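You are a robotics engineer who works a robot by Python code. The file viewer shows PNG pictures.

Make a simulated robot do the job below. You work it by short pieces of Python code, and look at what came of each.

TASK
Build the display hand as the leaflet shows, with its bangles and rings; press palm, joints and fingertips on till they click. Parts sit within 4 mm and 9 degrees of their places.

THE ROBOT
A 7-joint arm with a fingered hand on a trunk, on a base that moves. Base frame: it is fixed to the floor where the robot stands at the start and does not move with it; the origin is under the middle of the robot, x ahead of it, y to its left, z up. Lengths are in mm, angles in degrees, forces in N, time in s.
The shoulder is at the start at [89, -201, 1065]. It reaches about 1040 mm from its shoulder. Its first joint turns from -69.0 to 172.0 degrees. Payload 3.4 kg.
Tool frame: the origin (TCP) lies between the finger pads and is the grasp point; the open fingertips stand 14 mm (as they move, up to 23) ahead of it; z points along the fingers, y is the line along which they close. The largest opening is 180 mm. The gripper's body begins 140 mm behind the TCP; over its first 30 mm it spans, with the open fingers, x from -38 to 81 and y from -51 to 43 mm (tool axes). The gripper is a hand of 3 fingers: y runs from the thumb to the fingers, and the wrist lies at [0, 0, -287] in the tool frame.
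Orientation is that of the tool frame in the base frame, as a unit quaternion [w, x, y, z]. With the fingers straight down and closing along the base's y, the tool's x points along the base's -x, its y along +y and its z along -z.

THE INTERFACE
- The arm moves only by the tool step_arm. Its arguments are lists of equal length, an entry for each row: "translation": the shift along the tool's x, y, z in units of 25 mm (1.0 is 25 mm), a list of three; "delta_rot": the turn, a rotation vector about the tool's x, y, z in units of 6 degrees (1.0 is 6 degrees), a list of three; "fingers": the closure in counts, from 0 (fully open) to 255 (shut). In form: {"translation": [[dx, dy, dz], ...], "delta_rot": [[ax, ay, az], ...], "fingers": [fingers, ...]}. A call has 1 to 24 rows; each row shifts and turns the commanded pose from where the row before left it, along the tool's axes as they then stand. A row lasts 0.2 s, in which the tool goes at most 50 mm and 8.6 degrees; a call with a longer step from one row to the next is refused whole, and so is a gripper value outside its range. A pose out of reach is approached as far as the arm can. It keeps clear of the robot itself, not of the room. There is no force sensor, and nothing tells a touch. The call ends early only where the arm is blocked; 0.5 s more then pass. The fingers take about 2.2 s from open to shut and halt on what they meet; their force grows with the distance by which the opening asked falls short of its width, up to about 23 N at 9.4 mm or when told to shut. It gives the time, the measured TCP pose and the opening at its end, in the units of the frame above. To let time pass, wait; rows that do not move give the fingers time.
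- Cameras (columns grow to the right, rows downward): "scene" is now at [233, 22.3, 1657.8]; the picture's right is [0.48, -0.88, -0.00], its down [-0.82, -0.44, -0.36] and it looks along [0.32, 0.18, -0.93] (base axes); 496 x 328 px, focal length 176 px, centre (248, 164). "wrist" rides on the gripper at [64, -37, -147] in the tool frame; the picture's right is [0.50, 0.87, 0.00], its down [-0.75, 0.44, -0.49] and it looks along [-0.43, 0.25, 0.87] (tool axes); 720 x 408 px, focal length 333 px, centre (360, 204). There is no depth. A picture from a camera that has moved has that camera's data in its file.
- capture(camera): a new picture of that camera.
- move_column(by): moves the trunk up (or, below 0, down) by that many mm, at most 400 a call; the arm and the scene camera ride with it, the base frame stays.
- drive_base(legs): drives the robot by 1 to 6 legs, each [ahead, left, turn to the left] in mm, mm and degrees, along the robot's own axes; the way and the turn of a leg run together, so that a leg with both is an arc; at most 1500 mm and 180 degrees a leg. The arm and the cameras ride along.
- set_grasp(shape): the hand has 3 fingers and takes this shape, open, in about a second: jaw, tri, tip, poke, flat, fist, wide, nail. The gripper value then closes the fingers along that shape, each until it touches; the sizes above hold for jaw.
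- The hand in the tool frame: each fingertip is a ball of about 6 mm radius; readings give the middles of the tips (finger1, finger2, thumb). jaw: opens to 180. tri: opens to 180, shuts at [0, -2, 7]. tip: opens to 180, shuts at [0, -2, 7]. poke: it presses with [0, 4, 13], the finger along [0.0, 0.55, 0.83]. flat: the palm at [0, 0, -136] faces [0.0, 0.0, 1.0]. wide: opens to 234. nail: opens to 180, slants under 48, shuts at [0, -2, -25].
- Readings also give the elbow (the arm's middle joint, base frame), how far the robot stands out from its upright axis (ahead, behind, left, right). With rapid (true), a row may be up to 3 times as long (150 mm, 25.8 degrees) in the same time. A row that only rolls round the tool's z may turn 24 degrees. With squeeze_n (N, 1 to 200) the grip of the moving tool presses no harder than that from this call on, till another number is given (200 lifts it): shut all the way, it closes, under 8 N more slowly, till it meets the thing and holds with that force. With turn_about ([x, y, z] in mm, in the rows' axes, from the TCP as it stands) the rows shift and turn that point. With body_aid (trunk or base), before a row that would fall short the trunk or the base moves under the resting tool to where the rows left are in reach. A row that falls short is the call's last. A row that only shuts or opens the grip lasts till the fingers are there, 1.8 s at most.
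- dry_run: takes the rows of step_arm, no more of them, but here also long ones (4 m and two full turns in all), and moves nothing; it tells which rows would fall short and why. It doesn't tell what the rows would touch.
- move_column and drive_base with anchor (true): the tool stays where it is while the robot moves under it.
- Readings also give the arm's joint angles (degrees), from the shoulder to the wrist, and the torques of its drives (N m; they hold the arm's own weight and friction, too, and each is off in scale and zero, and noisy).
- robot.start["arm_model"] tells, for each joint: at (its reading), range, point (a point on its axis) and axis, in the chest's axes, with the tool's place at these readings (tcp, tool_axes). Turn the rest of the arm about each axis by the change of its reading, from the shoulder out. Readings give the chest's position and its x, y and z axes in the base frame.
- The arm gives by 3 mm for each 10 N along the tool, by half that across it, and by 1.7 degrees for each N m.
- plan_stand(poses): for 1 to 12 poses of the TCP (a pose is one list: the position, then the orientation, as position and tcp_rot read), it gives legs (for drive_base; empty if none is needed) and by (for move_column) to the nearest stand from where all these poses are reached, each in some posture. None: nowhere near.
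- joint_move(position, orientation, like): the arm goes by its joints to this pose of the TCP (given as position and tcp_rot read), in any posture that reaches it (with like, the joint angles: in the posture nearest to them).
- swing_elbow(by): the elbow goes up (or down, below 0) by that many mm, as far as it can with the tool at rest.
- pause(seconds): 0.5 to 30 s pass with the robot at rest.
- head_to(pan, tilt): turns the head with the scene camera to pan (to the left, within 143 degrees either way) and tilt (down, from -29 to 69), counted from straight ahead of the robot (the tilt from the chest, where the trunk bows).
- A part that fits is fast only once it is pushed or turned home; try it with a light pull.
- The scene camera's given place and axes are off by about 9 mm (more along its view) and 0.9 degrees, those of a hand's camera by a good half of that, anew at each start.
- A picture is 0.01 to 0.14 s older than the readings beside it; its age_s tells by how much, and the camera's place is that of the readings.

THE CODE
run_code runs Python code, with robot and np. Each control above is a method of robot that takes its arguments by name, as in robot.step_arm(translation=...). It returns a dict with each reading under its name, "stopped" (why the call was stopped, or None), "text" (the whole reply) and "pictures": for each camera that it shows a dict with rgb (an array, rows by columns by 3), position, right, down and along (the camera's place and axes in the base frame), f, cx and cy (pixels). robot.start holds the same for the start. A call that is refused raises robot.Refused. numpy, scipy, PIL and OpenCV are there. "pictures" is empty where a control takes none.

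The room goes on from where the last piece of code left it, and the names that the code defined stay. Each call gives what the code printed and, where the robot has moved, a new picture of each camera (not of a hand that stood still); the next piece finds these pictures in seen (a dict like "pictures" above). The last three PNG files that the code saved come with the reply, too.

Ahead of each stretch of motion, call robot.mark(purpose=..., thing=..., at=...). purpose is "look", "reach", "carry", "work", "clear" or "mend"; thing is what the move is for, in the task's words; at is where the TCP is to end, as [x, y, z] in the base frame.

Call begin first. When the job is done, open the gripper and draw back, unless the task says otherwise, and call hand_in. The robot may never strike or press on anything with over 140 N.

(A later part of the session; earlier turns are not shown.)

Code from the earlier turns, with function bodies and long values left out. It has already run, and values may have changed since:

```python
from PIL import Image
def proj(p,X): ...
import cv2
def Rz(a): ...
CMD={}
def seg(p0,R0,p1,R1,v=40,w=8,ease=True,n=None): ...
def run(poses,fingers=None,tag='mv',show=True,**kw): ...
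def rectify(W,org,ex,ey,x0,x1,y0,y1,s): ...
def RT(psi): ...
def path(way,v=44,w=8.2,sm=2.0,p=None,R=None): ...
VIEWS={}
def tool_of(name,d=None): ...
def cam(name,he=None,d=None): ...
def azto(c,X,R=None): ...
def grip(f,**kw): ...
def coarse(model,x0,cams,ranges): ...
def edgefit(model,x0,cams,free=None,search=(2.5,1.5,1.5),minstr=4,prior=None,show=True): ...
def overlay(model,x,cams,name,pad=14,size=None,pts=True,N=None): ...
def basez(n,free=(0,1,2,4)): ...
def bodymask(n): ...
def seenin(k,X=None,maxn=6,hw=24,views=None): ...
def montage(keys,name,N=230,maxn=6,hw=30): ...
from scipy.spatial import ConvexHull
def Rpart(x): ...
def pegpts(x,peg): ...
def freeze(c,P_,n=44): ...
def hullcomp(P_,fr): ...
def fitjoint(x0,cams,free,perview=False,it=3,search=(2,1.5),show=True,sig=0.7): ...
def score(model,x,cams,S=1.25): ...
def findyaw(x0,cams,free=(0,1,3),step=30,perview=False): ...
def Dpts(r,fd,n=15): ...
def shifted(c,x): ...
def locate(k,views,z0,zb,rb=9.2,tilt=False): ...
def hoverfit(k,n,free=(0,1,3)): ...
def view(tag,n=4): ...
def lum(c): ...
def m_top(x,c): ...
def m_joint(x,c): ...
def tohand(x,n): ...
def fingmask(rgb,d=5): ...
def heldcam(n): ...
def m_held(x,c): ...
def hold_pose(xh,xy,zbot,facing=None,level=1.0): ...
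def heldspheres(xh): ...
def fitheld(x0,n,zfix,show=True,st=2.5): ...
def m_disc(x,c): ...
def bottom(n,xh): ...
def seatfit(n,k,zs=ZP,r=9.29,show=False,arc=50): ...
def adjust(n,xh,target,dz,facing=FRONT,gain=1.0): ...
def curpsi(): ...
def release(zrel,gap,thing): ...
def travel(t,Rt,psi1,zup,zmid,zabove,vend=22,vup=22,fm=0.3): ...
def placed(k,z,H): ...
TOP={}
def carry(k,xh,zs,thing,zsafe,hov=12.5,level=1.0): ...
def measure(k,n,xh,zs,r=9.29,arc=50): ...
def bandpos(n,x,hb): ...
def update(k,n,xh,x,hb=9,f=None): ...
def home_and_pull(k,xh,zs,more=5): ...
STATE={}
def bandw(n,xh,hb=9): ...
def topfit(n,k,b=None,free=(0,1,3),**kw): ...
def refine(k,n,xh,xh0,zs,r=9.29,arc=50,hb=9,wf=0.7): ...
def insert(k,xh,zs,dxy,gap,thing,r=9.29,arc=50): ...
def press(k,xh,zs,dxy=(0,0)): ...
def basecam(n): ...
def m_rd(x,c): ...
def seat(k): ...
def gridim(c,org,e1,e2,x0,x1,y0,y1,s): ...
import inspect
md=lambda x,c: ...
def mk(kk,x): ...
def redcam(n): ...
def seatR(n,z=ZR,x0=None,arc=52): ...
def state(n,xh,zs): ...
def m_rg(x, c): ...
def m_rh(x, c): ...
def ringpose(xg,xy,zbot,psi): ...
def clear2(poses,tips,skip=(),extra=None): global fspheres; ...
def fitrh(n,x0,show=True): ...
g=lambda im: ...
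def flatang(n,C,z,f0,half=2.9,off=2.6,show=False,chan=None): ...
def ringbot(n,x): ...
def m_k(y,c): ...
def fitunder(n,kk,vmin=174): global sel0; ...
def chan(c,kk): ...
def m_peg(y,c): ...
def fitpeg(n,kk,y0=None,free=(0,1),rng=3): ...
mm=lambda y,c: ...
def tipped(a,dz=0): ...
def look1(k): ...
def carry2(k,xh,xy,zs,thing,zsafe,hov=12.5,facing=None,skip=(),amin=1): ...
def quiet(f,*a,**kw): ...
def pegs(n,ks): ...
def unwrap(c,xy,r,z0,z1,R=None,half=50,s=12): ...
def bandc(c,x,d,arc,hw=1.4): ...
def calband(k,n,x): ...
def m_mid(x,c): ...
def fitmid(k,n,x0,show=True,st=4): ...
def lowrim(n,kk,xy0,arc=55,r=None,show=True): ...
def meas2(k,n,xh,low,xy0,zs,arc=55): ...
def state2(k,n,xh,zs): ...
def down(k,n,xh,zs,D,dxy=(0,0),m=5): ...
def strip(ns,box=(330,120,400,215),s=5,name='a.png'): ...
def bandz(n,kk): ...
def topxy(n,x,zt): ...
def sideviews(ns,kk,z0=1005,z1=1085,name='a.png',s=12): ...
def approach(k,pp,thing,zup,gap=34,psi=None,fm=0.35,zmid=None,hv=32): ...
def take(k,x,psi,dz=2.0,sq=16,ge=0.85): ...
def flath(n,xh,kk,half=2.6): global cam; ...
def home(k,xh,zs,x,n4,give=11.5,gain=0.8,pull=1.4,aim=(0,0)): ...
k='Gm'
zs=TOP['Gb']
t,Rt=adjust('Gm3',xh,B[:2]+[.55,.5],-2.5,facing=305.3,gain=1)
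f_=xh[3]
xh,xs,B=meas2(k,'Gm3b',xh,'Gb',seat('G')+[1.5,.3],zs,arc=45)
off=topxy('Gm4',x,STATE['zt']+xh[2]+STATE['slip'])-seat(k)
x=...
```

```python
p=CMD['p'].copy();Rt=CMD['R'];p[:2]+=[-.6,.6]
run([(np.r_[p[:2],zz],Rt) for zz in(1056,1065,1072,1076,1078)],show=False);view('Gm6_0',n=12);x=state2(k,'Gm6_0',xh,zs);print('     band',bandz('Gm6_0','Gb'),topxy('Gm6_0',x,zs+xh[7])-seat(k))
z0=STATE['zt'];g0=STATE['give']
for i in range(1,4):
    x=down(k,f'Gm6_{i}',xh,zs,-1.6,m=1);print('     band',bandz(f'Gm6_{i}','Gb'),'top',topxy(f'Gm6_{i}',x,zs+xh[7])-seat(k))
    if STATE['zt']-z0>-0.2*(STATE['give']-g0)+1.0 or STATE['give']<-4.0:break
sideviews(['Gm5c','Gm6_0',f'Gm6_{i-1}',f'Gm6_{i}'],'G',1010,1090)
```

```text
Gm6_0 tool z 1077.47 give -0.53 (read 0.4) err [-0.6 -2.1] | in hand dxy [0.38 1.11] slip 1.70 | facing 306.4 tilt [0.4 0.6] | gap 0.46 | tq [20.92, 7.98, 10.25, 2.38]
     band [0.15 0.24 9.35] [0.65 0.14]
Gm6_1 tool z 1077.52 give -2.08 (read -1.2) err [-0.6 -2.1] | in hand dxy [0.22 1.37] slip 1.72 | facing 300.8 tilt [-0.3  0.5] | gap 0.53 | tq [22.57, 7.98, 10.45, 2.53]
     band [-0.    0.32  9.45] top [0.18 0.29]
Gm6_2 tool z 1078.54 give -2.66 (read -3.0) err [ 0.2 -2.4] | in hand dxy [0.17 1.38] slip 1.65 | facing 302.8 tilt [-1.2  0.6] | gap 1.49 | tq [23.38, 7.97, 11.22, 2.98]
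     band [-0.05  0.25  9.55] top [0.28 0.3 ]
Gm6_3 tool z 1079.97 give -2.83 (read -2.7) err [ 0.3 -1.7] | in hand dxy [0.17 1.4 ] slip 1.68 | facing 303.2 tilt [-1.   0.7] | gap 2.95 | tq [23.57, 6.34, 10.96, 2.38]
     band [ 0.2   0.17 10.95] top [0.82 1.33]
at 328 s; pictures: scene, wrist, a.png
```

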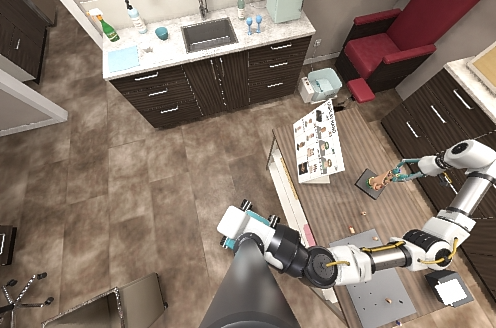

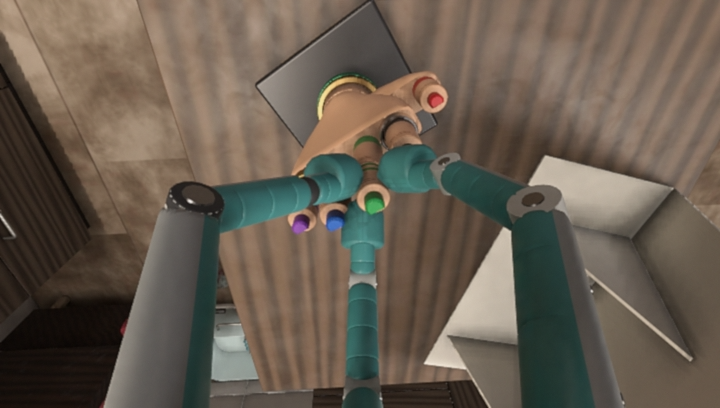

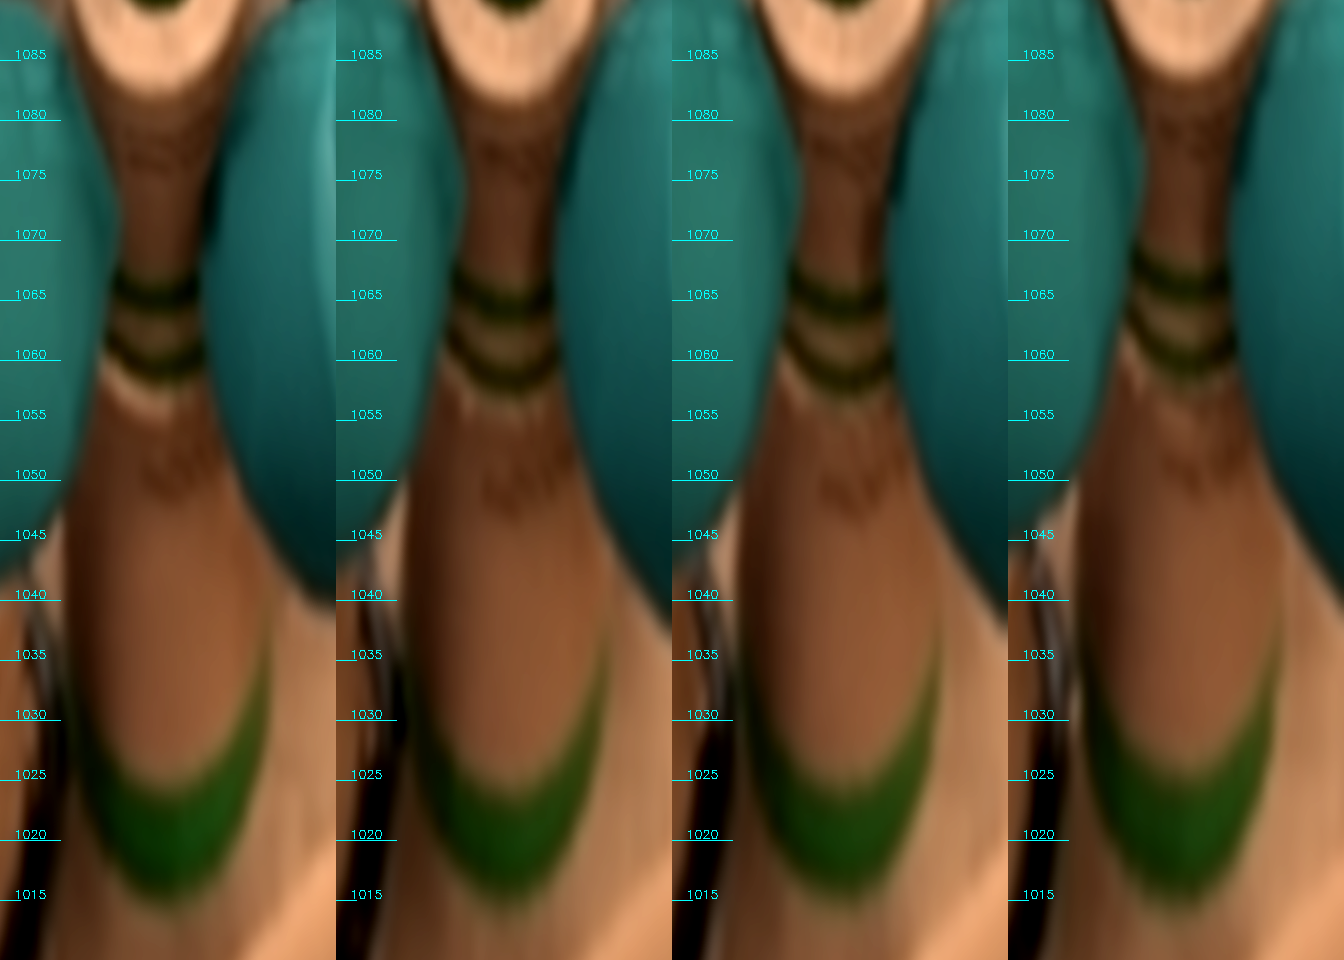

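```python
p=CMD['p'].copy();p[:2]+=[-.2,-.2]
run([(np.r_[p[:2],zz],Rt) for zz in(1079,1074,1069,1065.5,1064.5)],show=False);view('Gm7',n=12);x=state2(k,'Gm7',xh,zs);print('     band',bandz('Gm7','Gb'),topxy('Gm7',x,zs+xh[7])-seat(k))
z=STATE['zt']+0.135*STATE['give']
run([(np.r_[p[:2],zz],Rt) for zz in(z-6,z-2,z+1.3)],show=False);view('Gm8',n=12);x=state2(k,'Gm8',xh,zs);print('     band',bandz('Gm8','Gb'),topxy('Gm8',x,zs+xh[7])-seat(k),z,flath('Gm8',x,k),curpsi())
sideviews(['Gm5','Gm6_3','Gm7','Gm8'],'G',1010,1090)
```

```text
Gm7 tool z 1075.61 give 11.11 (read 11.7) err [-0.6 -1.3] | in hand dxy [0.86 2.12] slip 3.44 | facing 311.3 tilt [-1.1  0.3] | gap 0.34 | tq [9.73, 2.55, 1.75, 0.19]
     band [-0.09  0.16  9.81] [-1.02  0.23]
Gm8 tool z 1077.47 give -0.94 (read 0.1) err [-0.1 -2. ] | in hand dxy [0.22 1.28] slip 1.65 | facing 299.2 tilt [-0.6 -0. ] | gap 0.41 | tq [20.73, 6.74, 9.18, 2.19]
     band [-0.25  0.18  9.43] [-0.45 -0.08] 1077.1107201061773 (np.float64(-116.4), np.float64(-2.47), 0.106) 59.88009127872824
at 331 s; pictures: scene, wrist, a.png
```

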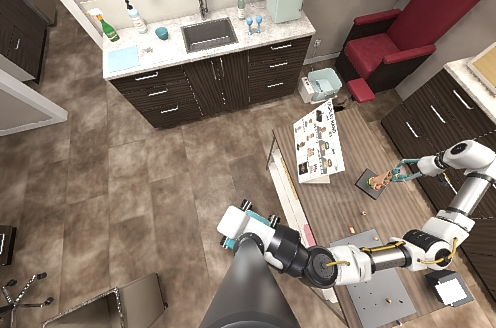

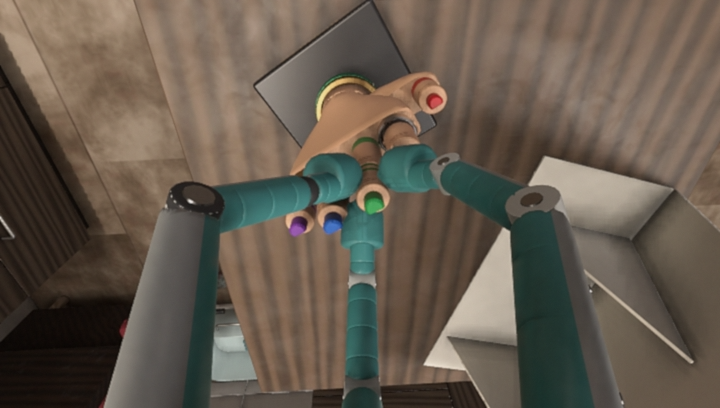

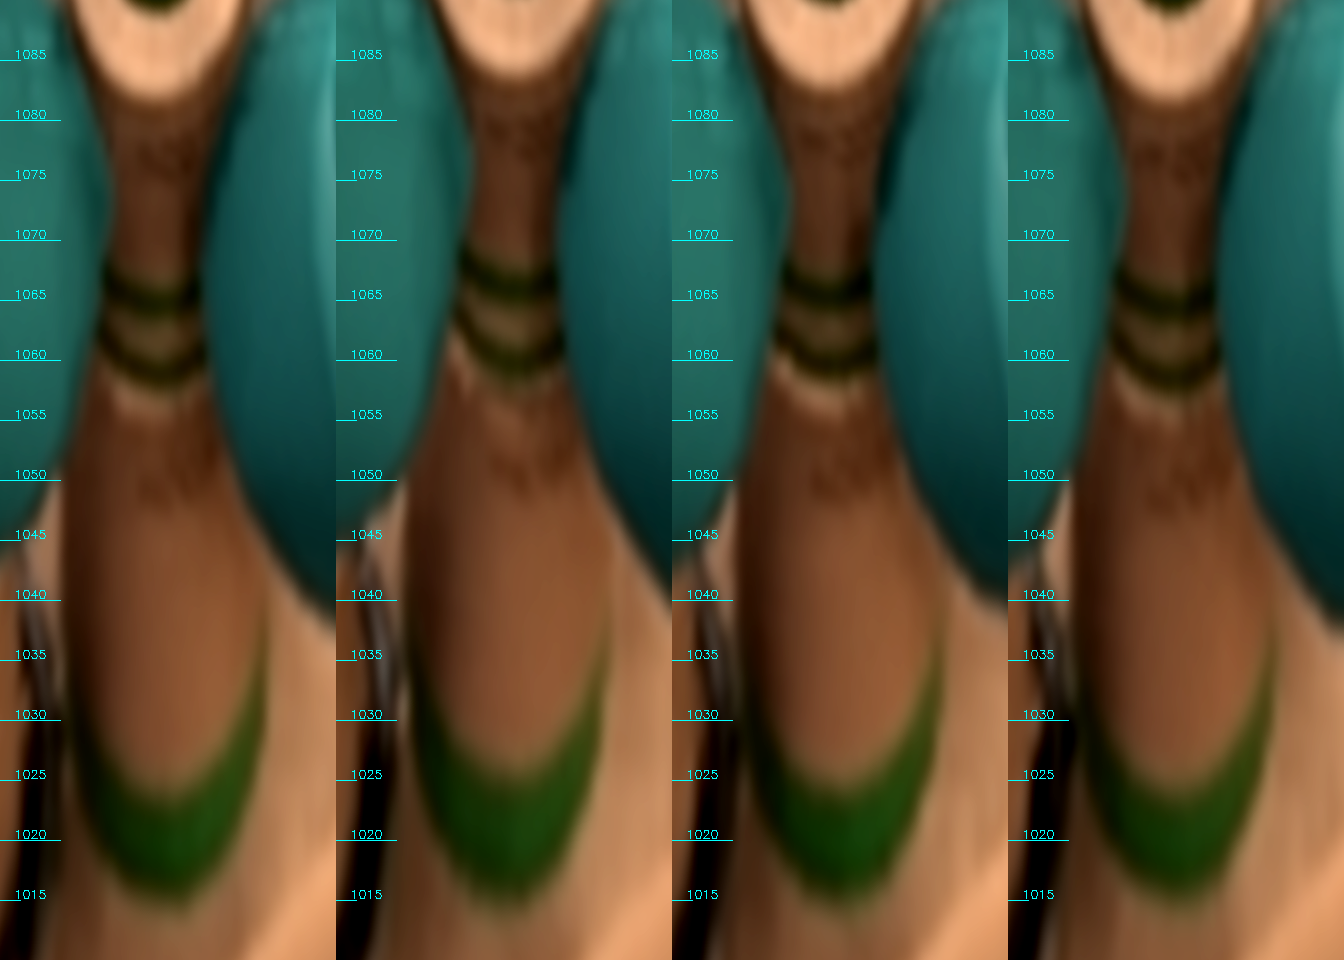

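```python
release(z+.2,34,'green middle joint');TOP['Gb']=1055.4;placed('Gm',1055.4,24.8)
k='Km';xw_,psi=approach(k,62.4,'black middle joint',1114,fm=.45,zmid=1100)
```

```text
psi 1.0 14 every row is in reach [((2.8, 0), 'Bm'), ((5.6, 0), 'Gm'), ((7.8, 0), 'Kb')] [((52.4, 0), 'palm'), ((57.5, 0), 'Rb'), ((73.5, 0), 'Gt')]
t 335.4 pos [709.2, 351.1, 914.1] err [-1.   -1.76 -0.52] ang [-0.    0.11 -0.08] gap 33.4 q [45.3, 86.5, -59.1, 93.5, -93.8, 75.9, 142.6] chest [61.4, 403.5, 1318.7]
fit [709.71, 353.23, 882.62, 243.35, 0.0, 0.0, 8.55, 20.77, 4.72, 2.6, 8.7, 0.8] sd [0.06, 0.05, 2.56] n ['94/98'] mad 0.18
prior [710.2  352.86 882.62 241.  ] err [-0.38 -1.66  0.02] (np.float64(242.8), np.float64(-2.47), 0.046)
at 335 s; pictures: scene, wrist, a.png
```

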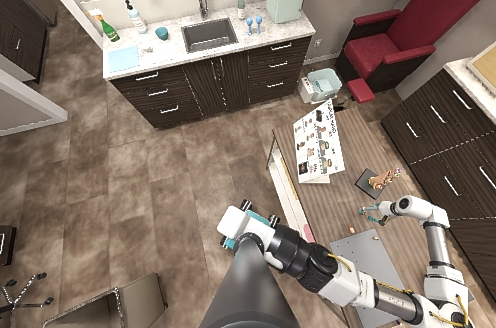

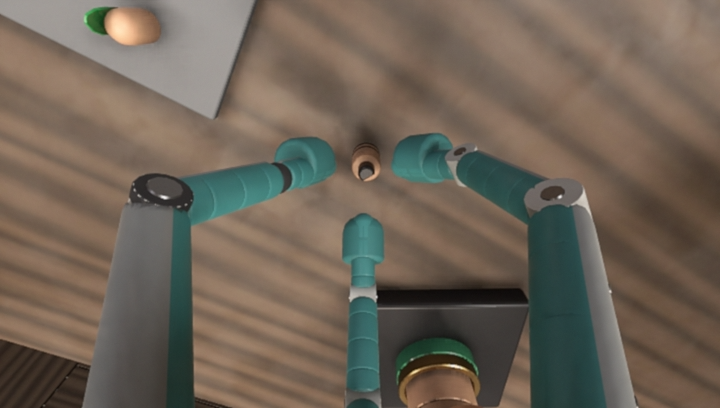

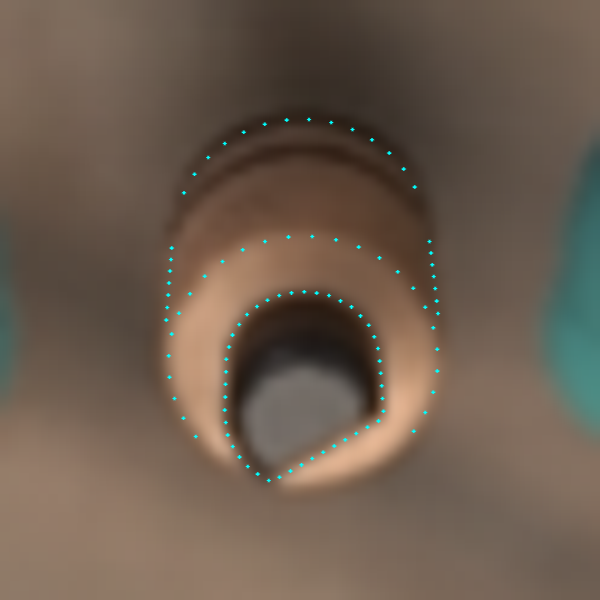

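```python
xw_[3]=242.6
def take(k,x,psi,dz=2.0,sq=15,ge=0.7,at=(0,0)):
    err=tool_of(k+'1')[0]-CMD['p']
    t=np.r_[x[:2]-ge*err[:2],x[2]-dz-0.3*err[2]]-Rz(psi)@np.r_[at,0]
    r=run(path([(t,RT(psi))],v=12),show=False);r=grip(255,squeeze_n=sq);view(k+'2',n=8)
    assert 8<r['finger_gap']<21
    zt=0.6*tool_of(k+'2')[0][2]+0.4*(CMD['p'][2]+0.5);xh=tohand(x,k+'2');f0=xh[3];print('was at',xh[:2]);xh[2]=x[2]-zt;xh[4:6]=0;xh[:2]=[0,.8]
    i0=calband(k,k+'1',x);xh,cc=fitmid(k,k+'2',xh);Image.fromarray(np.hstack([i0,overlay(m_mid,xh,[cc],None,pad=12,N=600)])).save('a.png')
    print('facing in hand: expected %.1f seen %.1f'%(f0,xh[3]));xh[3]=f0+0.7*((xh[3]-f0+180)%360-180);xh[6]=x[6];return xh
xh=take(k,xw_,psi,dz=1.5,at=(.5,-1.0));print(xh,[flath('Km2',xh,k,h) for h in(2.2,2.6,3)])
```

```text
t 338.3 pos [708.8, 353.6, 880.7] err [-0.65 -1.78 -0.41] ang [-0.    0.11 -0.08] gap 14.7 q [43.1, 84.7, -60.5, 92.0, -95.1, 72.3, 142.9] chest [61.5, 403.6, 1318.7]
tips [[9.1, 4.6, 7.0], [-11.9, 7.1, 6.8], [-0.5, -10.7, 6.0]]
was at [ 0.76 -0.23]
fit [14.56, 5.8] sd [0.17] n ['36/36'] mad 0.10
fit [3.61, 1.53, 1.51, -121.95, -1.54, 1.02, 8.55, 20.77, 4.72, 2.6, 8.7, 0.8] sd [0.07, 0.06, 4.15, 0.81, 0.6] n ['82/110'] mad 0.20
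facing in hand: expected -118.3 seen -122.0
[   3.61    1.53    1.51 -120.87   -1.54    1.02    8.55   20.77    4.72    2.6     8.7     0.8 ] [(np.float64(-82.3), np.float64(-3.32), 0.604), (np.float64(-91.1), np.float64(-3.19), 0.616), (np.float64(-95.1), np.float64(-3.19), 0.597)]
at 338 s; pictures: scene, wrist, a.png
```

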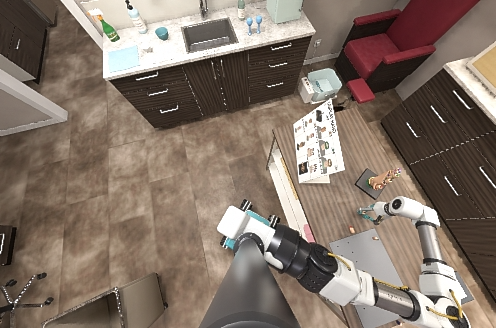

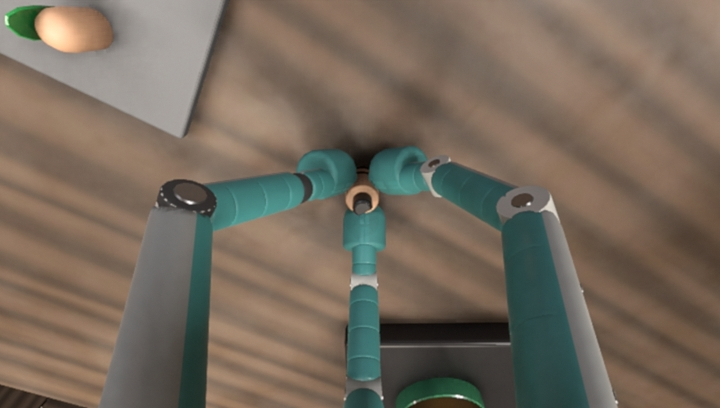

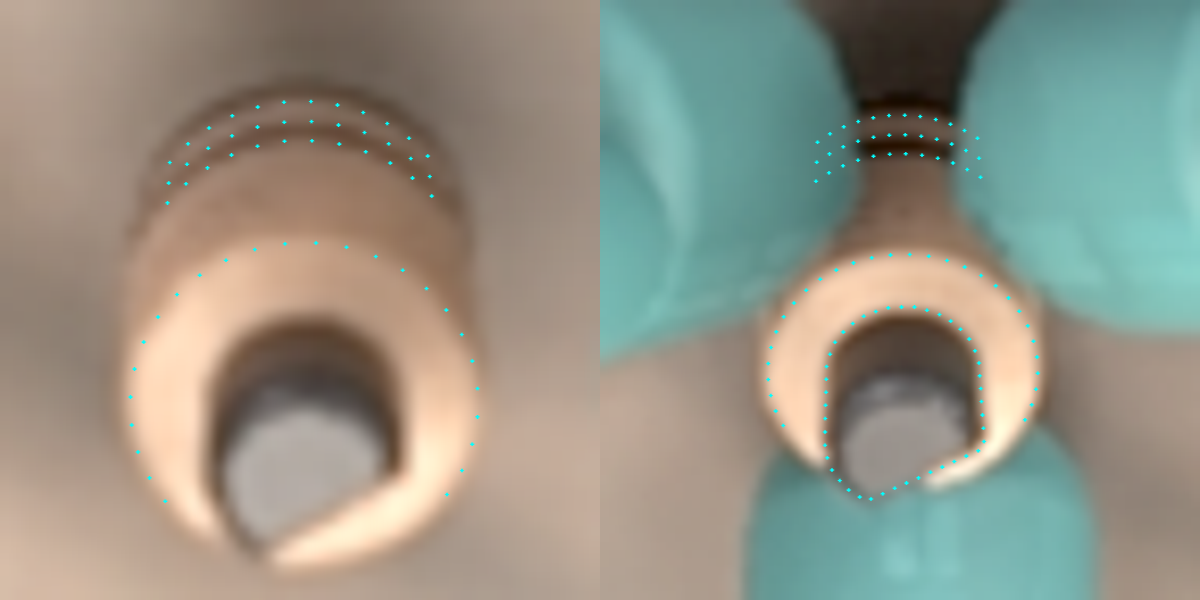

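```python
TOP['Kb']=1051.0;zs=TOP['Kb'];xh[3]=-120.5;xh[4:6]*=.6
carry2(k,xh,seat('K')+[-.7,2.0],zs,'black middle joint',1070,hov=13,facing=300.5,skip=['Kb'],amin=0.5)
print(pegs('Km3',['Pm','Gm','Bm','Rb']));f_=xh[3];xh,xs,B=meas2(k,'Km3',xh,'Kb',seat('K')+[-.4,0],zs,arc=35)
```

```text
psi 61.0 15 every row is in reach [((4.5, 55), 'Gm'), ((11.9, 55), 'Gb'), ((24.5, 55), 'Bm')] [((3.8, 0), 'Gm'), ((8.4, 0), 'Gb'), ((23.5, 0), 'Bm')]
t 341.9 pos [804.1, 477.3, 1082.1] err [ 0.09 -1.03 -1.1 ] ang [ 0.06 -0.03 -0.08] gap 14.4 q [72.5, 62.7, -51.4, 67.8, -105.9, 106.6, 75.9] chest [61.5, 404.8, 1321.2]
{'Pm': array([2.09, 1.06]), 'Gm': array([0.75, 0.51]), 'Bm': array([1.56, 1.56]), 'Rb': array([ 0.69, -0.64])}
in hand [   4.6     0.65    1.51 -119.79   -1.44    1.33] | bottom [ 805.68  480.83 1063.9 ] facing 301.2 tilt [-0.1  0.8] | rim [806.83 480.08] prior [804.74 480.2 ] | offset [ 1.14 -0.75] [-0.95 -0.62] gap 12.9 | base [ 0.74 -0.58 -0.04] err [-0.  -1.5 -0.1]
at 342 s; pictures: scene, wrist, a.png
```

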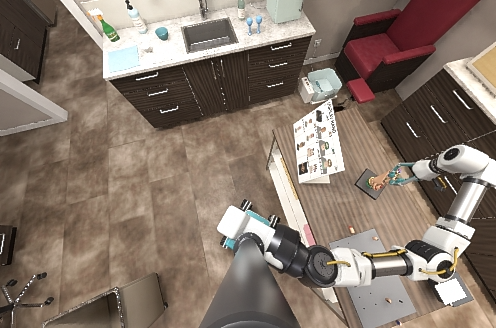

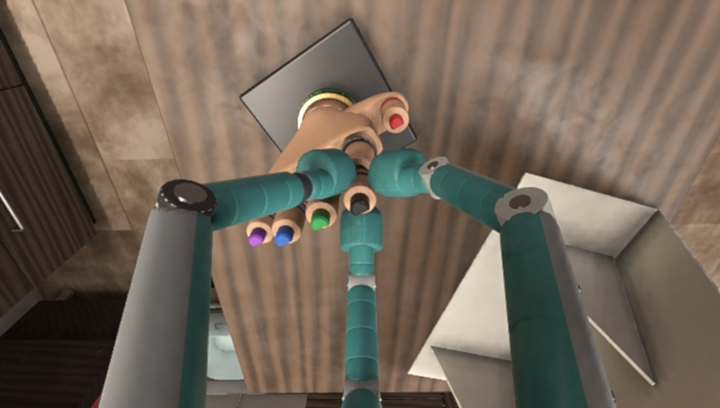

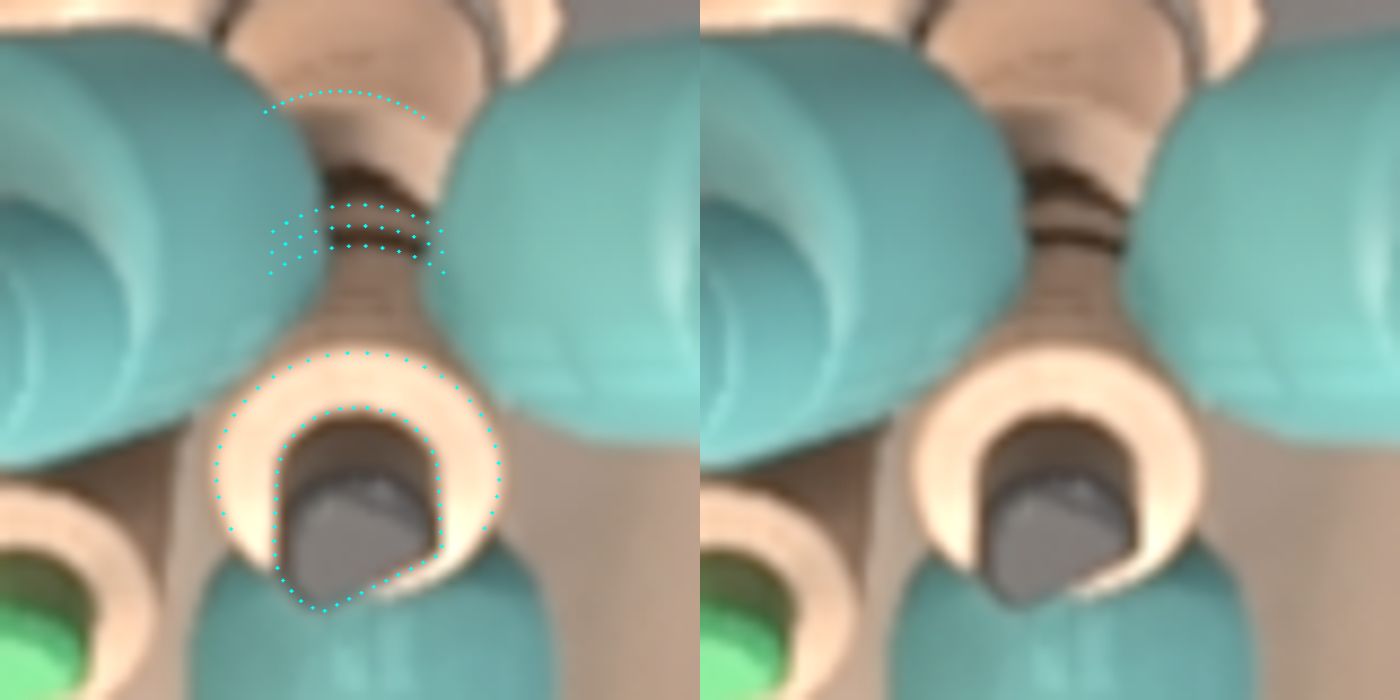

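```python
robot.mark(purpose='work',thing='black middle joint',at=[float(CMD['p'][0]),float(CMD['p'][1]),float(CMD['p'][2]-13)])
x=down(k,'Km4',xh,zs,11,(-.4,-.5));strip(['Km3','Km4'],box=(320,120,400,225),s=7)
```

```text
Km4 tool z 1075.01 give 2.80 (read 2.5) err [-0.5 -0.6] | in hand dxy [-0.32  0.21] slip -0.32 | facing 299.8 tilt [ 0.2 -0.3] | gap 4.41 | tq [14.46, 7.45, 7.29, 0.72]
at 344 s; pictures: scene, wrist, a.png
```

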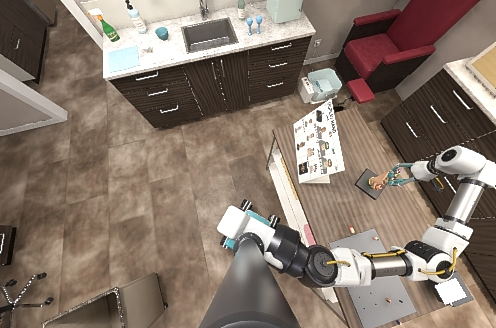

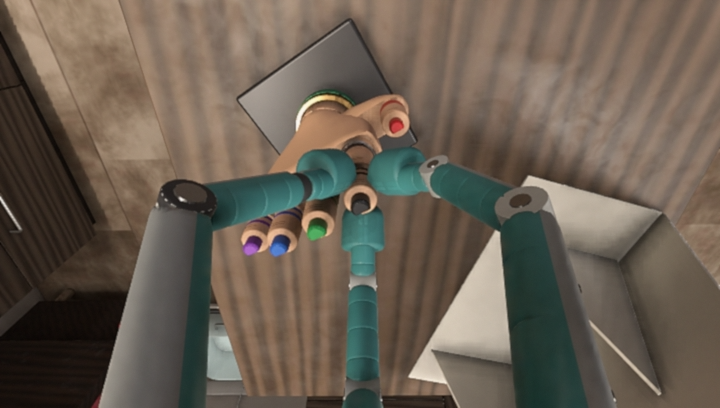

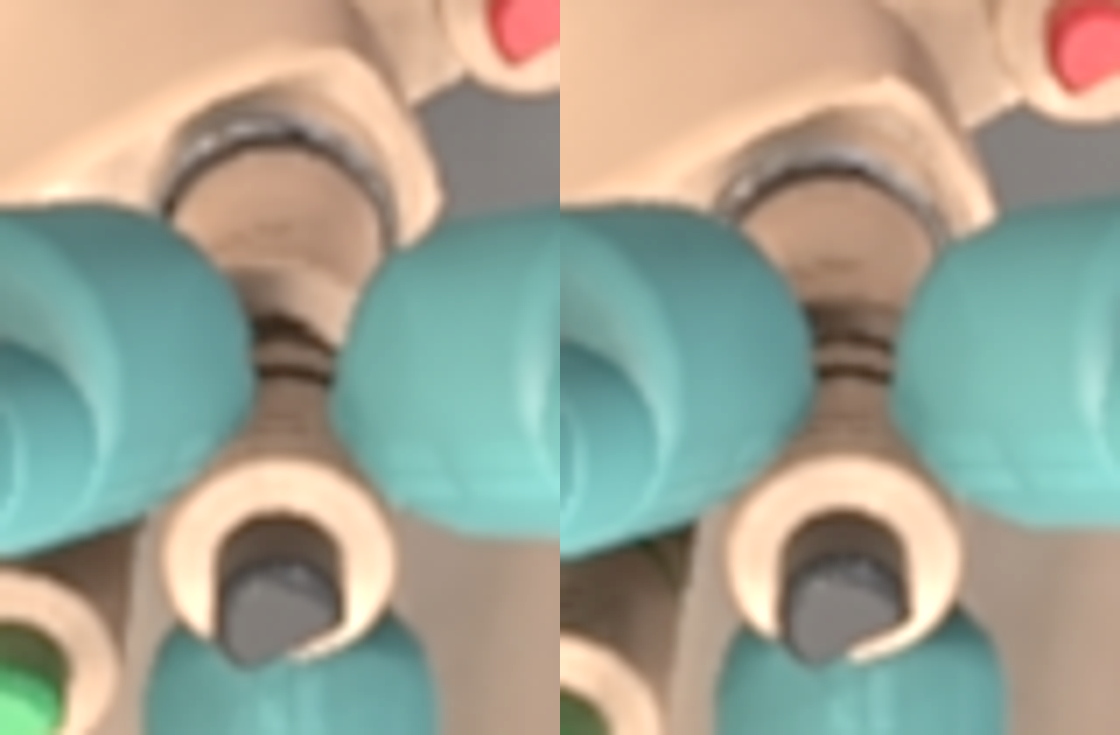

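```python
z,x=home(k,xh,zs,x,'Km4',give=13.5,pull=1.2);sideviews(['Km3','Km4','Km5','Km6'],'K',1010,1085)
```

```text
top offset [-1.38  0.76]
Km5 tool z 1067.02 give 11.33 (read 11.1) err [-0.4 -0.9] | in hand dxy [1.19 0.86] slip 2.62 | facing 295.4 tilt [-2.  -0.2] | gap -0.63 | tq [6.46, 4.86, 1.37, -0.2]
Km6 tool z 1068.82 give -1.19 (read -1.1) err [-0.1 -1.1] | in hand dxy [0.46 0.78] slip 1.41 | facing 299.7 tilt [-0.5 -0.4] | gap -0.04 | tq [17.57, 11.11, 9.46, 1.31]
neutral 1068.55 top offset [-0.62  0.6 ]
at 346 s; pictures: scene, wrist, a.png
```

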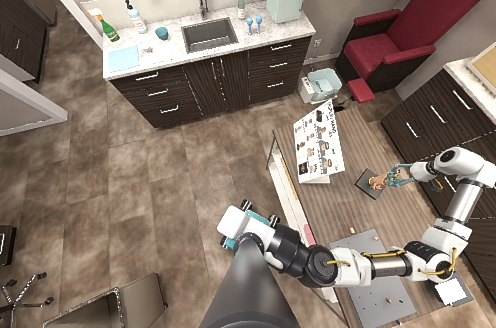

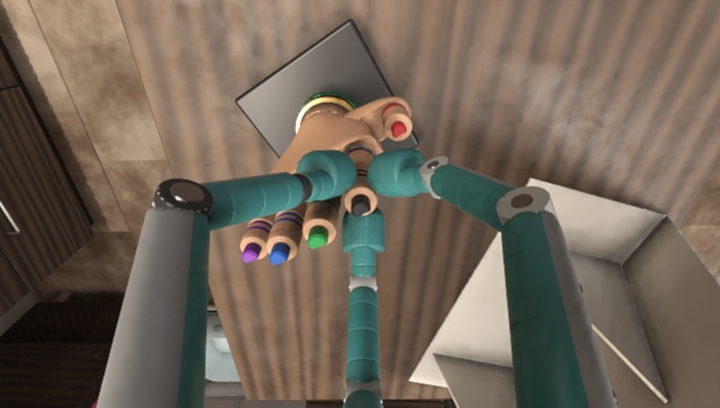

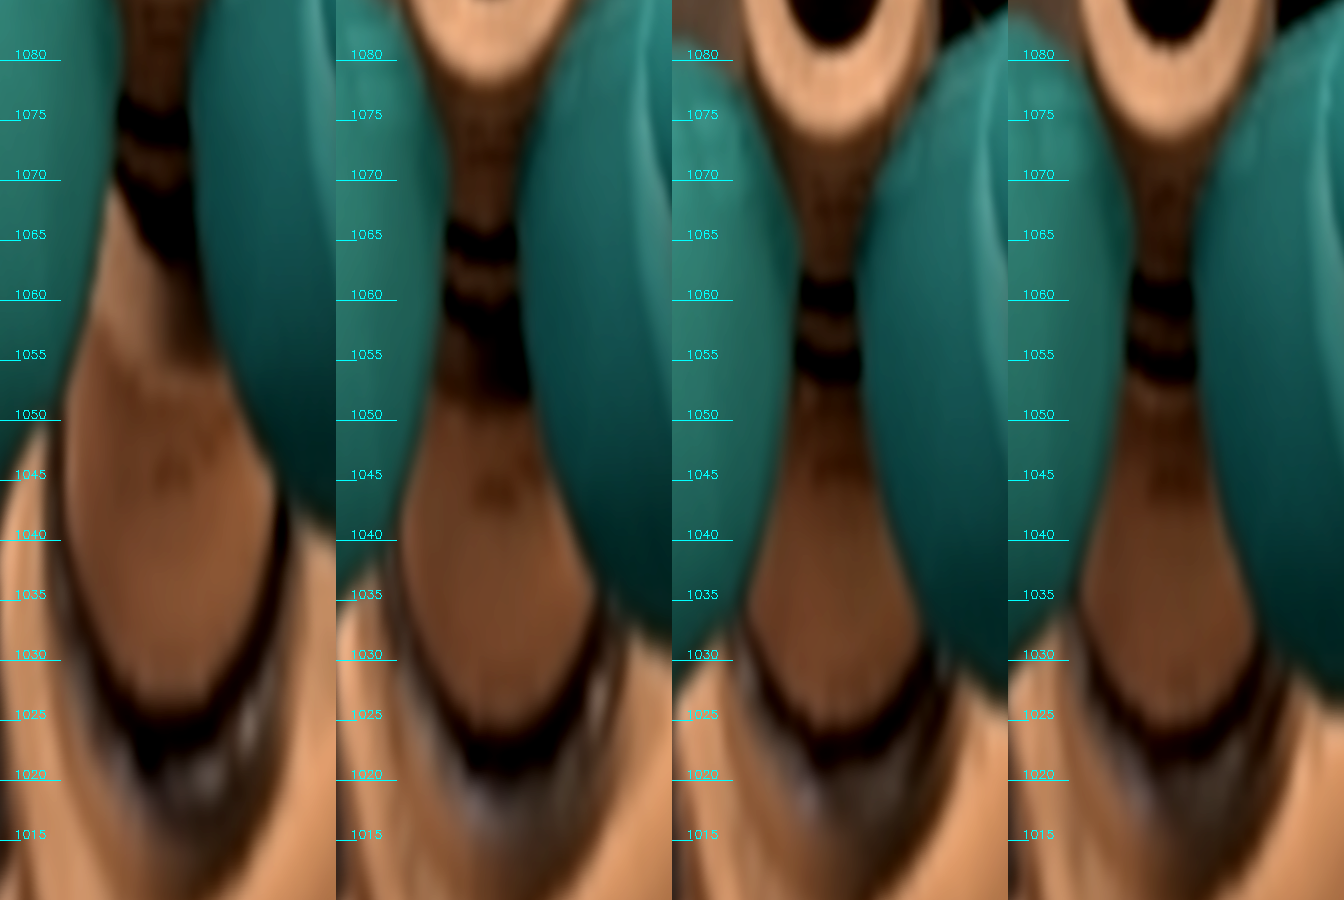

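```python
TOP['Kb']=1049.8;zrel=z
montage(['Gt','Pt','Kt','Bt','Rt'],'a.png',N=190,maxn=8,hw=28)
```

```text
at 346 s; pictures: a.png
```

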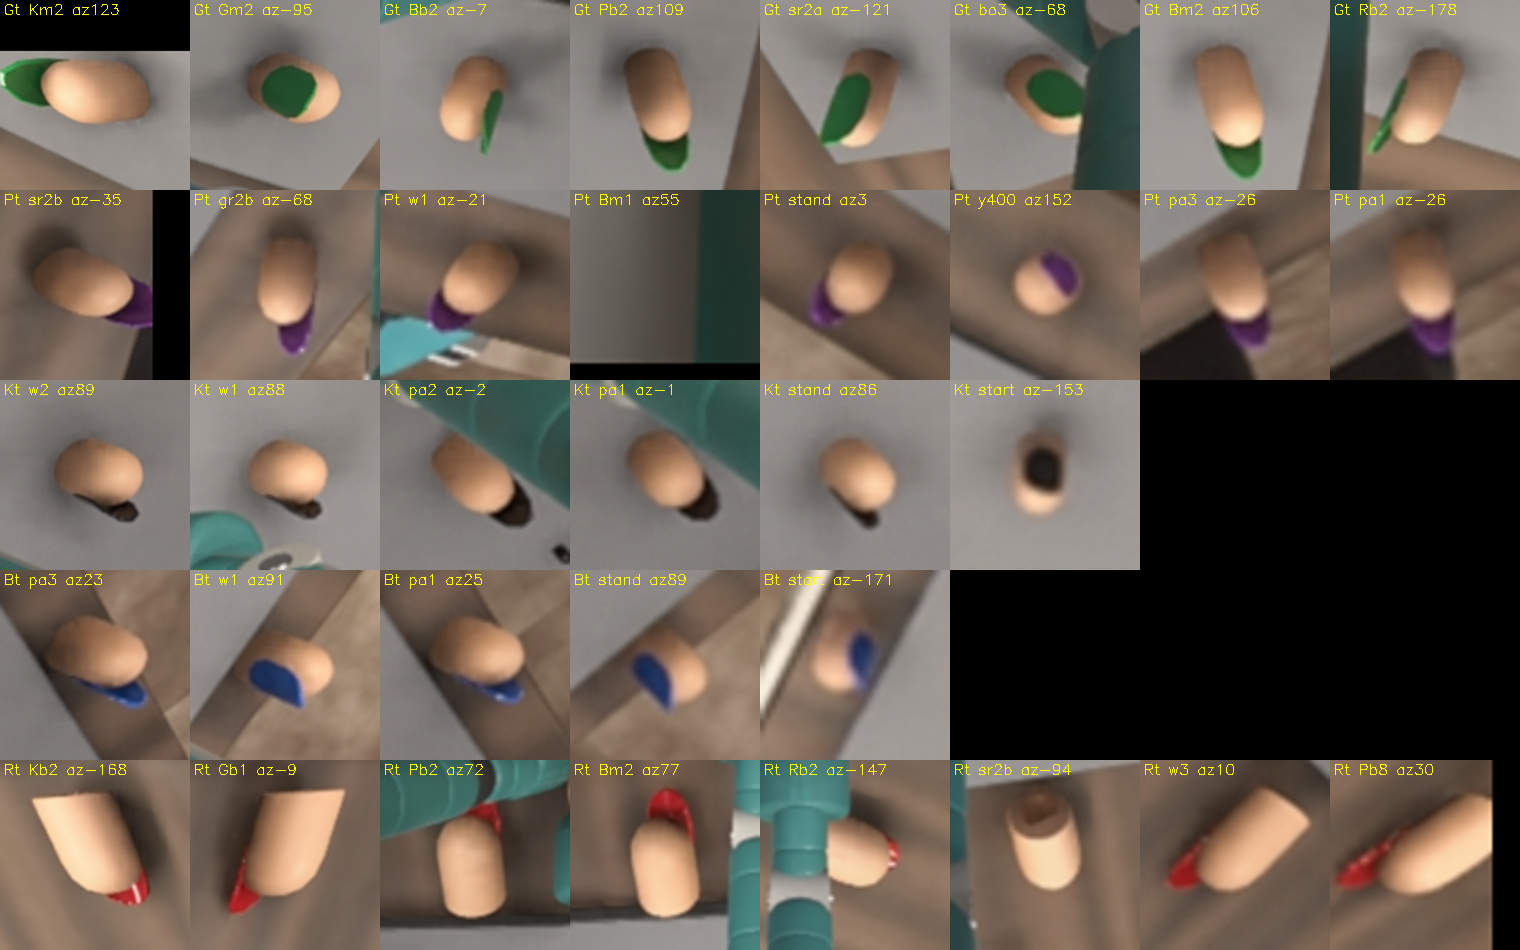

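```python
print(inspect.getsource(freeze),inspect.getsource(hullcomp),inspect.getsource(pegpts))
ims=[]
for n in['Km2','Gm2','Bb2','Pb2','sr2a','Bm2','Rb2','Bb1']:
    c=cam(n);X=np.array([708,215,884.]);d=(X-c['position'])@c['along'];u,v=proj(c,X);h=26*333/d
    im=np.array(Image.fromarray(c['rgb']).crop((u-h,v-h,u+h,v+h)).resize((380,380),Image.BICUBIC));cv2.putText(im,f'{n} az{azto(c,X)[0]:.0f} el{np.degrees(np.arctan2(c["position"][2]-884,azto(c,X)[1])):.0f}',(3,14),0,0.5,(255,255,0),1);ims.append(im)
Image.fromarray(np.vstack([np.hstack(ims[:4]),np.hstack(ims[4:])])).save('a.png')
```

```text
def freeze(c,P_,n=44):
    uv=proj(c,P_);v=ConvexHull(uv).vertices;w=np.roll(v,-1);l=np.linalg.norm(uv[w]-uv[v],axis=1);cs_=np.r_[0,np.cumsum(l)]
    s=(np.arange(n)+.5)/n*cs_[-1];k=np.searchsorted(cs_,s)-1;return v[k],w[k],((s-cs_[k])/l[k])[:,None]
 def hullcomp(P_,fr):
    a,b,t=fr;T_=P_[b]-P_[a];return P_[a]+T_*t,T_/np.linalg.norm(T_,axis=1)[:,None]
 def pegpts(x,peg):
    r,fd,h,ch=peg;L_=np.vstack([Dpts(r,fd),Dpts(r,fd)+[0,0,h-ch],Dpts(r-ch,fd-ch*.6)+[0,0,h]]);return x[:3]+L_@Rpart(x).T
at 346 s; pictures: a.png
```

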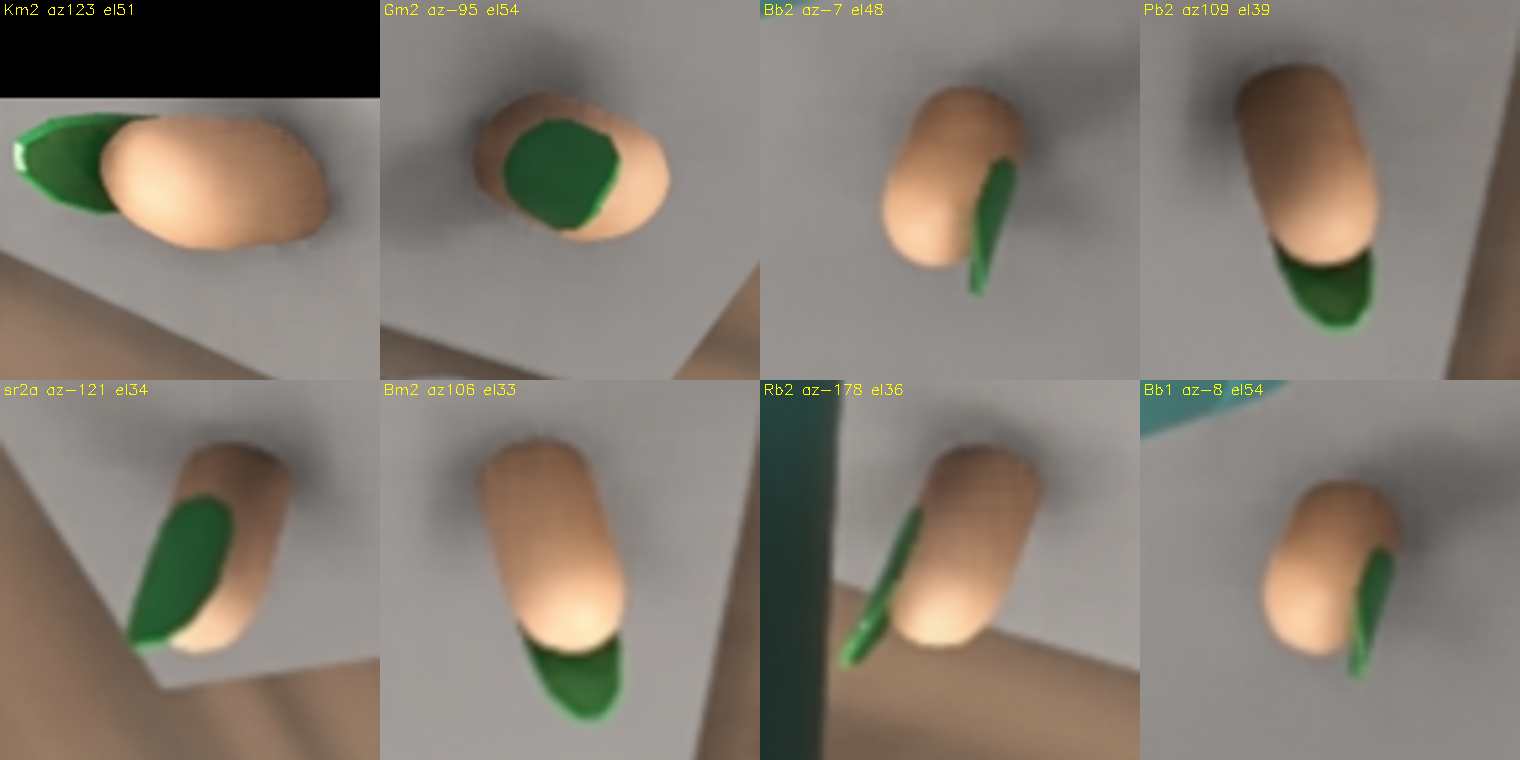

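```python
_a=np.radians(np.arange(0,360,10))
def bodypts(x):
    r,hc,hd=x[6:9];L_=[np.c_[np.cos(_a)*r,np.sin(_a)*r,0*_a]]
    for e in np.radians(np.arange(0,90,10)):L_.append(np.c_[np.cos(_a)*r*np.cos(e),np.sin(_a)*r*np.cos(e),0*_a+hc+hd*np.sin(e)])
    return x[:3]+np.vstack(L_+[[[0,0,hc+hd]]])@Rpart(x).T
def nailpts(x):
    d,zc,a,b,ln,th=x[9:15];s,c_=np.sin(np.radians(ln)),np.cos(np.radians(ln))
    L_=np.vstack([np.c_[d+o*c_+b*np.sin(_a)*s,a*np.cos(_a),zc+b*np.sin(_a)*c_-o*s] for o in(-th/2,th/2)]);return x[:3]+L_@Rpart(x).T
def inhull(P_,uv,m=0):
    e=ConvexHull(P_).equations;return (uv@e[:,:2].T+e[:,2]).max(1)<m
def tipfreeze(c,x):
    Bp,Np=bodypts(x),nailpts(x);fb,fn=freeze(c,Bp,56),freeze(c,Np,44);ub,un=proj(c,Bp),proj(c,Np)
    hb,hn=hullcomp(Bp,fb)[0],hullcomp(Np,fn)[0];nrm=Rpart(x)[:,0];infront=(c['position']-(x[:3]+Rpart(x)@[x[9],0,x[10]]))@nrm>0
    sb=~inhull(un,proj(c,hb),1.0) if infront else np.ones(len(hb),bool);sn=np.ones(len(hn),bool) if infront else ~inhull(ub,proj(c,hn),1.0)
    return {**c,'fb':[a[sb] for a in fb],'fn':[a[sn] for a in fn]}
def m_tip(x,c):
    o=[]
    if c.get('part','b')in('b','both'):o.append(hullcomp(bodypts(x),c['fb']))
    if c.get('part','n')in('n','both'):o.append(hullcomp(nailpts(x),c['fn']))
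    return o
def tipcam(n,kk,frame=cam):
    c=frame(n);c['mask']=fingmask(c['rgb'],3);return c
def m_tipv(x,c):
    if 'vi' in c:
        x=x.copy();x[:3]+=c['right']*x[15+2*c['vi']]+c['down']*x[16+2*c['vi']]
    return m_tip(x,c)
def fittip(x0,cams,free,perview=False,it=3,search=(3,2),sig=.7,show=True,prior0=None):
    x=np.array(x0[:15],float);free=list(free);pr=prior0
    if perview:
        cams=[{**c,'vi':i} for i,c in enumerate(cams)];x=np.r_[x,np.zeros(2*len(cams))];free+=list(range(15,len(x)));pr=lambda x:np.r_[x[15:]*.3/sig,prior0(x) if prior0 else[]]
    for i in range(it):
        cs=[]
        for c in cams:
            xx=x.copy()
            if 'vi' in c:xx[:3]+=c['right']*x[15+2*c['vi']]+c['down']*x[16+2*c['vi']]
            cs.append(tipfreeze(c,xx))
        x=edgefit(m_tipv,x,cs,free=free,search=search if i==0 else(1.5,),prior=pr,show=show and i==it-1,minstr=5)
    return x,cs
def showtip(x,cs,name,N=380,cols=4):
    ims=[overlay(m_tipv,x,[{**c,'rgb':c.get('col',c['rgb'])}],None,N=N,pad=6) for c in cs];ims+=[np.zeros_like(ims[0])]*(-len(ims)%min(cols,len(ims)))
    Image.fromarray(np.vstack([np.hstack(ims[i:i+cols]) for i in range(0,len(ims),cols)])).save(name)
vs=['Km2','Gm2','Bb2','Pb2','sr2a','Bm2','Rb2','Gm1'];cams=[tipcam(n,'G') for n in vs]
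x0=np.array([708,216,869,282,0,0,8,18,8,8.6,22,6,11.5,0,1.2])
cs=[tipfreeze(c,x0) for c in cams];x0=coarse(m_tip,x0,cs,{0:np.arange(-4,4.1,1),1:np.arange(-4,4.1,1)})
x,cs=fittip(x0,cams,[0,1,3,6,7,8,9,10,11,12,13,14],perview=True,it=5,search=(5,4,3));showtip(x,cs,'a.png');TX={'Gt':x[:15]}
```

```text
fit [706.08, 215.44, 869.0, 276.35, 0.0, 0.0, 8.08, 14.82, 10.66, 6.59, 18.46, 6.28, 12.01, 2.6, 1.63, -0.31, 0.92, 1.03, -0.09, 0.25, -0.17, -0.33, 0.32, 0.72, 0.47, 0.32, 0.46, -0.9, 1.05, 0.08, 1.15] sd [0.45, 0.47, 0.31, 0.03, 0.32, 0.38, 0.08, 0.16, 0.05, 0.17, 0.48, 0.13, 0.53, 0.47, 0.53, 0.42, 0.48, 0.35, 0.45, 0.33, 0.48, 0.31, 0.45, 0.31, 0.5, 0.31, 0.52, 0.43] n ['81/82', '87/97', '87/90', '78/78', '79/85', '78/78', '71/73', '85/96'] mad 0.16
at 346 s; pictures: a.png
```

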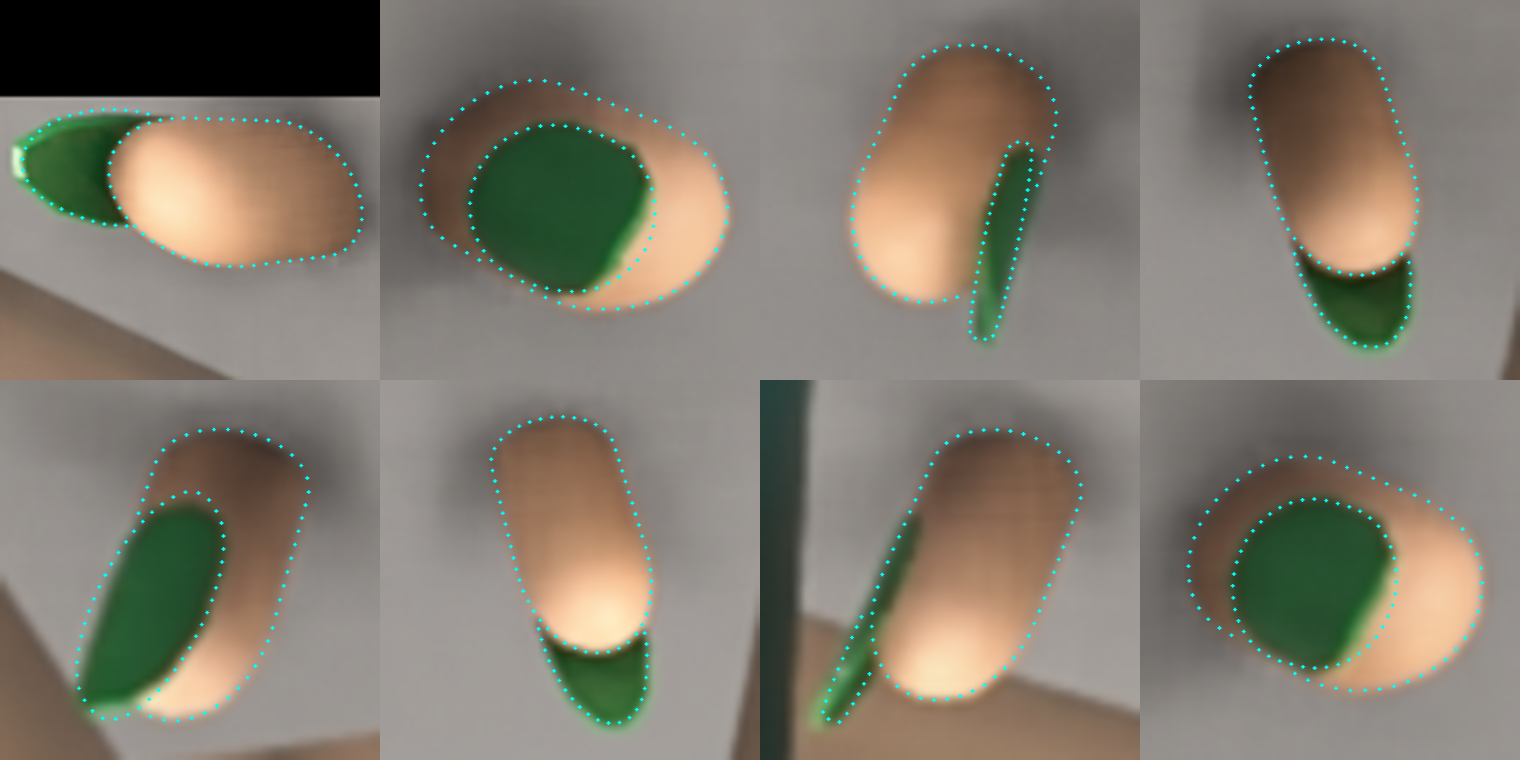

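```python
def bigs(lst,name,N=500,hw=20,cols=3):
    ims=[]
    for n,X in lst:
        c=cam(n);X=np.array(X,float);d=(X-c['position'])@c['along'];az,D=azto(c,X);el=np.degrees(np.arctan2(c['position'][2]-X[2],D))
        w=(X-c['position'])/np.linalg.norm(X-c['position']);e1=np.cross(w,[0,0,1]);e1/=np.linalg.norm(e1);e2=np.cross(e1,w)
        im=g(rectify(c,X,e1,e2,-hw,hw,-hw,hw,N/(2*hw)))[:N,:N].copy();cv2.putText(im,f'{n} az{az:.0f} el{el:.0f}',(3,14),0,0.5,(255,255,0),1);cv2.drawMarker(im,(N//2,N//2),(0,255,255),0,10);ims.append(im)
    ims+=[np.zeros_like(ims[0])]*(-len(ims)%cols)
    Image.fromarray(np.vstack([np.hstack(ims[i:i+cols]) for i in range(0,len(ims),cols)])).save(name)
XG=[706.1,215.4,884]
bigs([(n,XG) for n in['Km2','Gm2','Bb2','Rb2','sr2a','Bm2']],'a.png')
bigs([(n,[610,288,872]) for n in['Kb2','Gb1','Bm2','Bm1','sr2b','Pb8']],'b.png',hw=24)
```

```text
at 346 s; pictures: a.png, b.png
```

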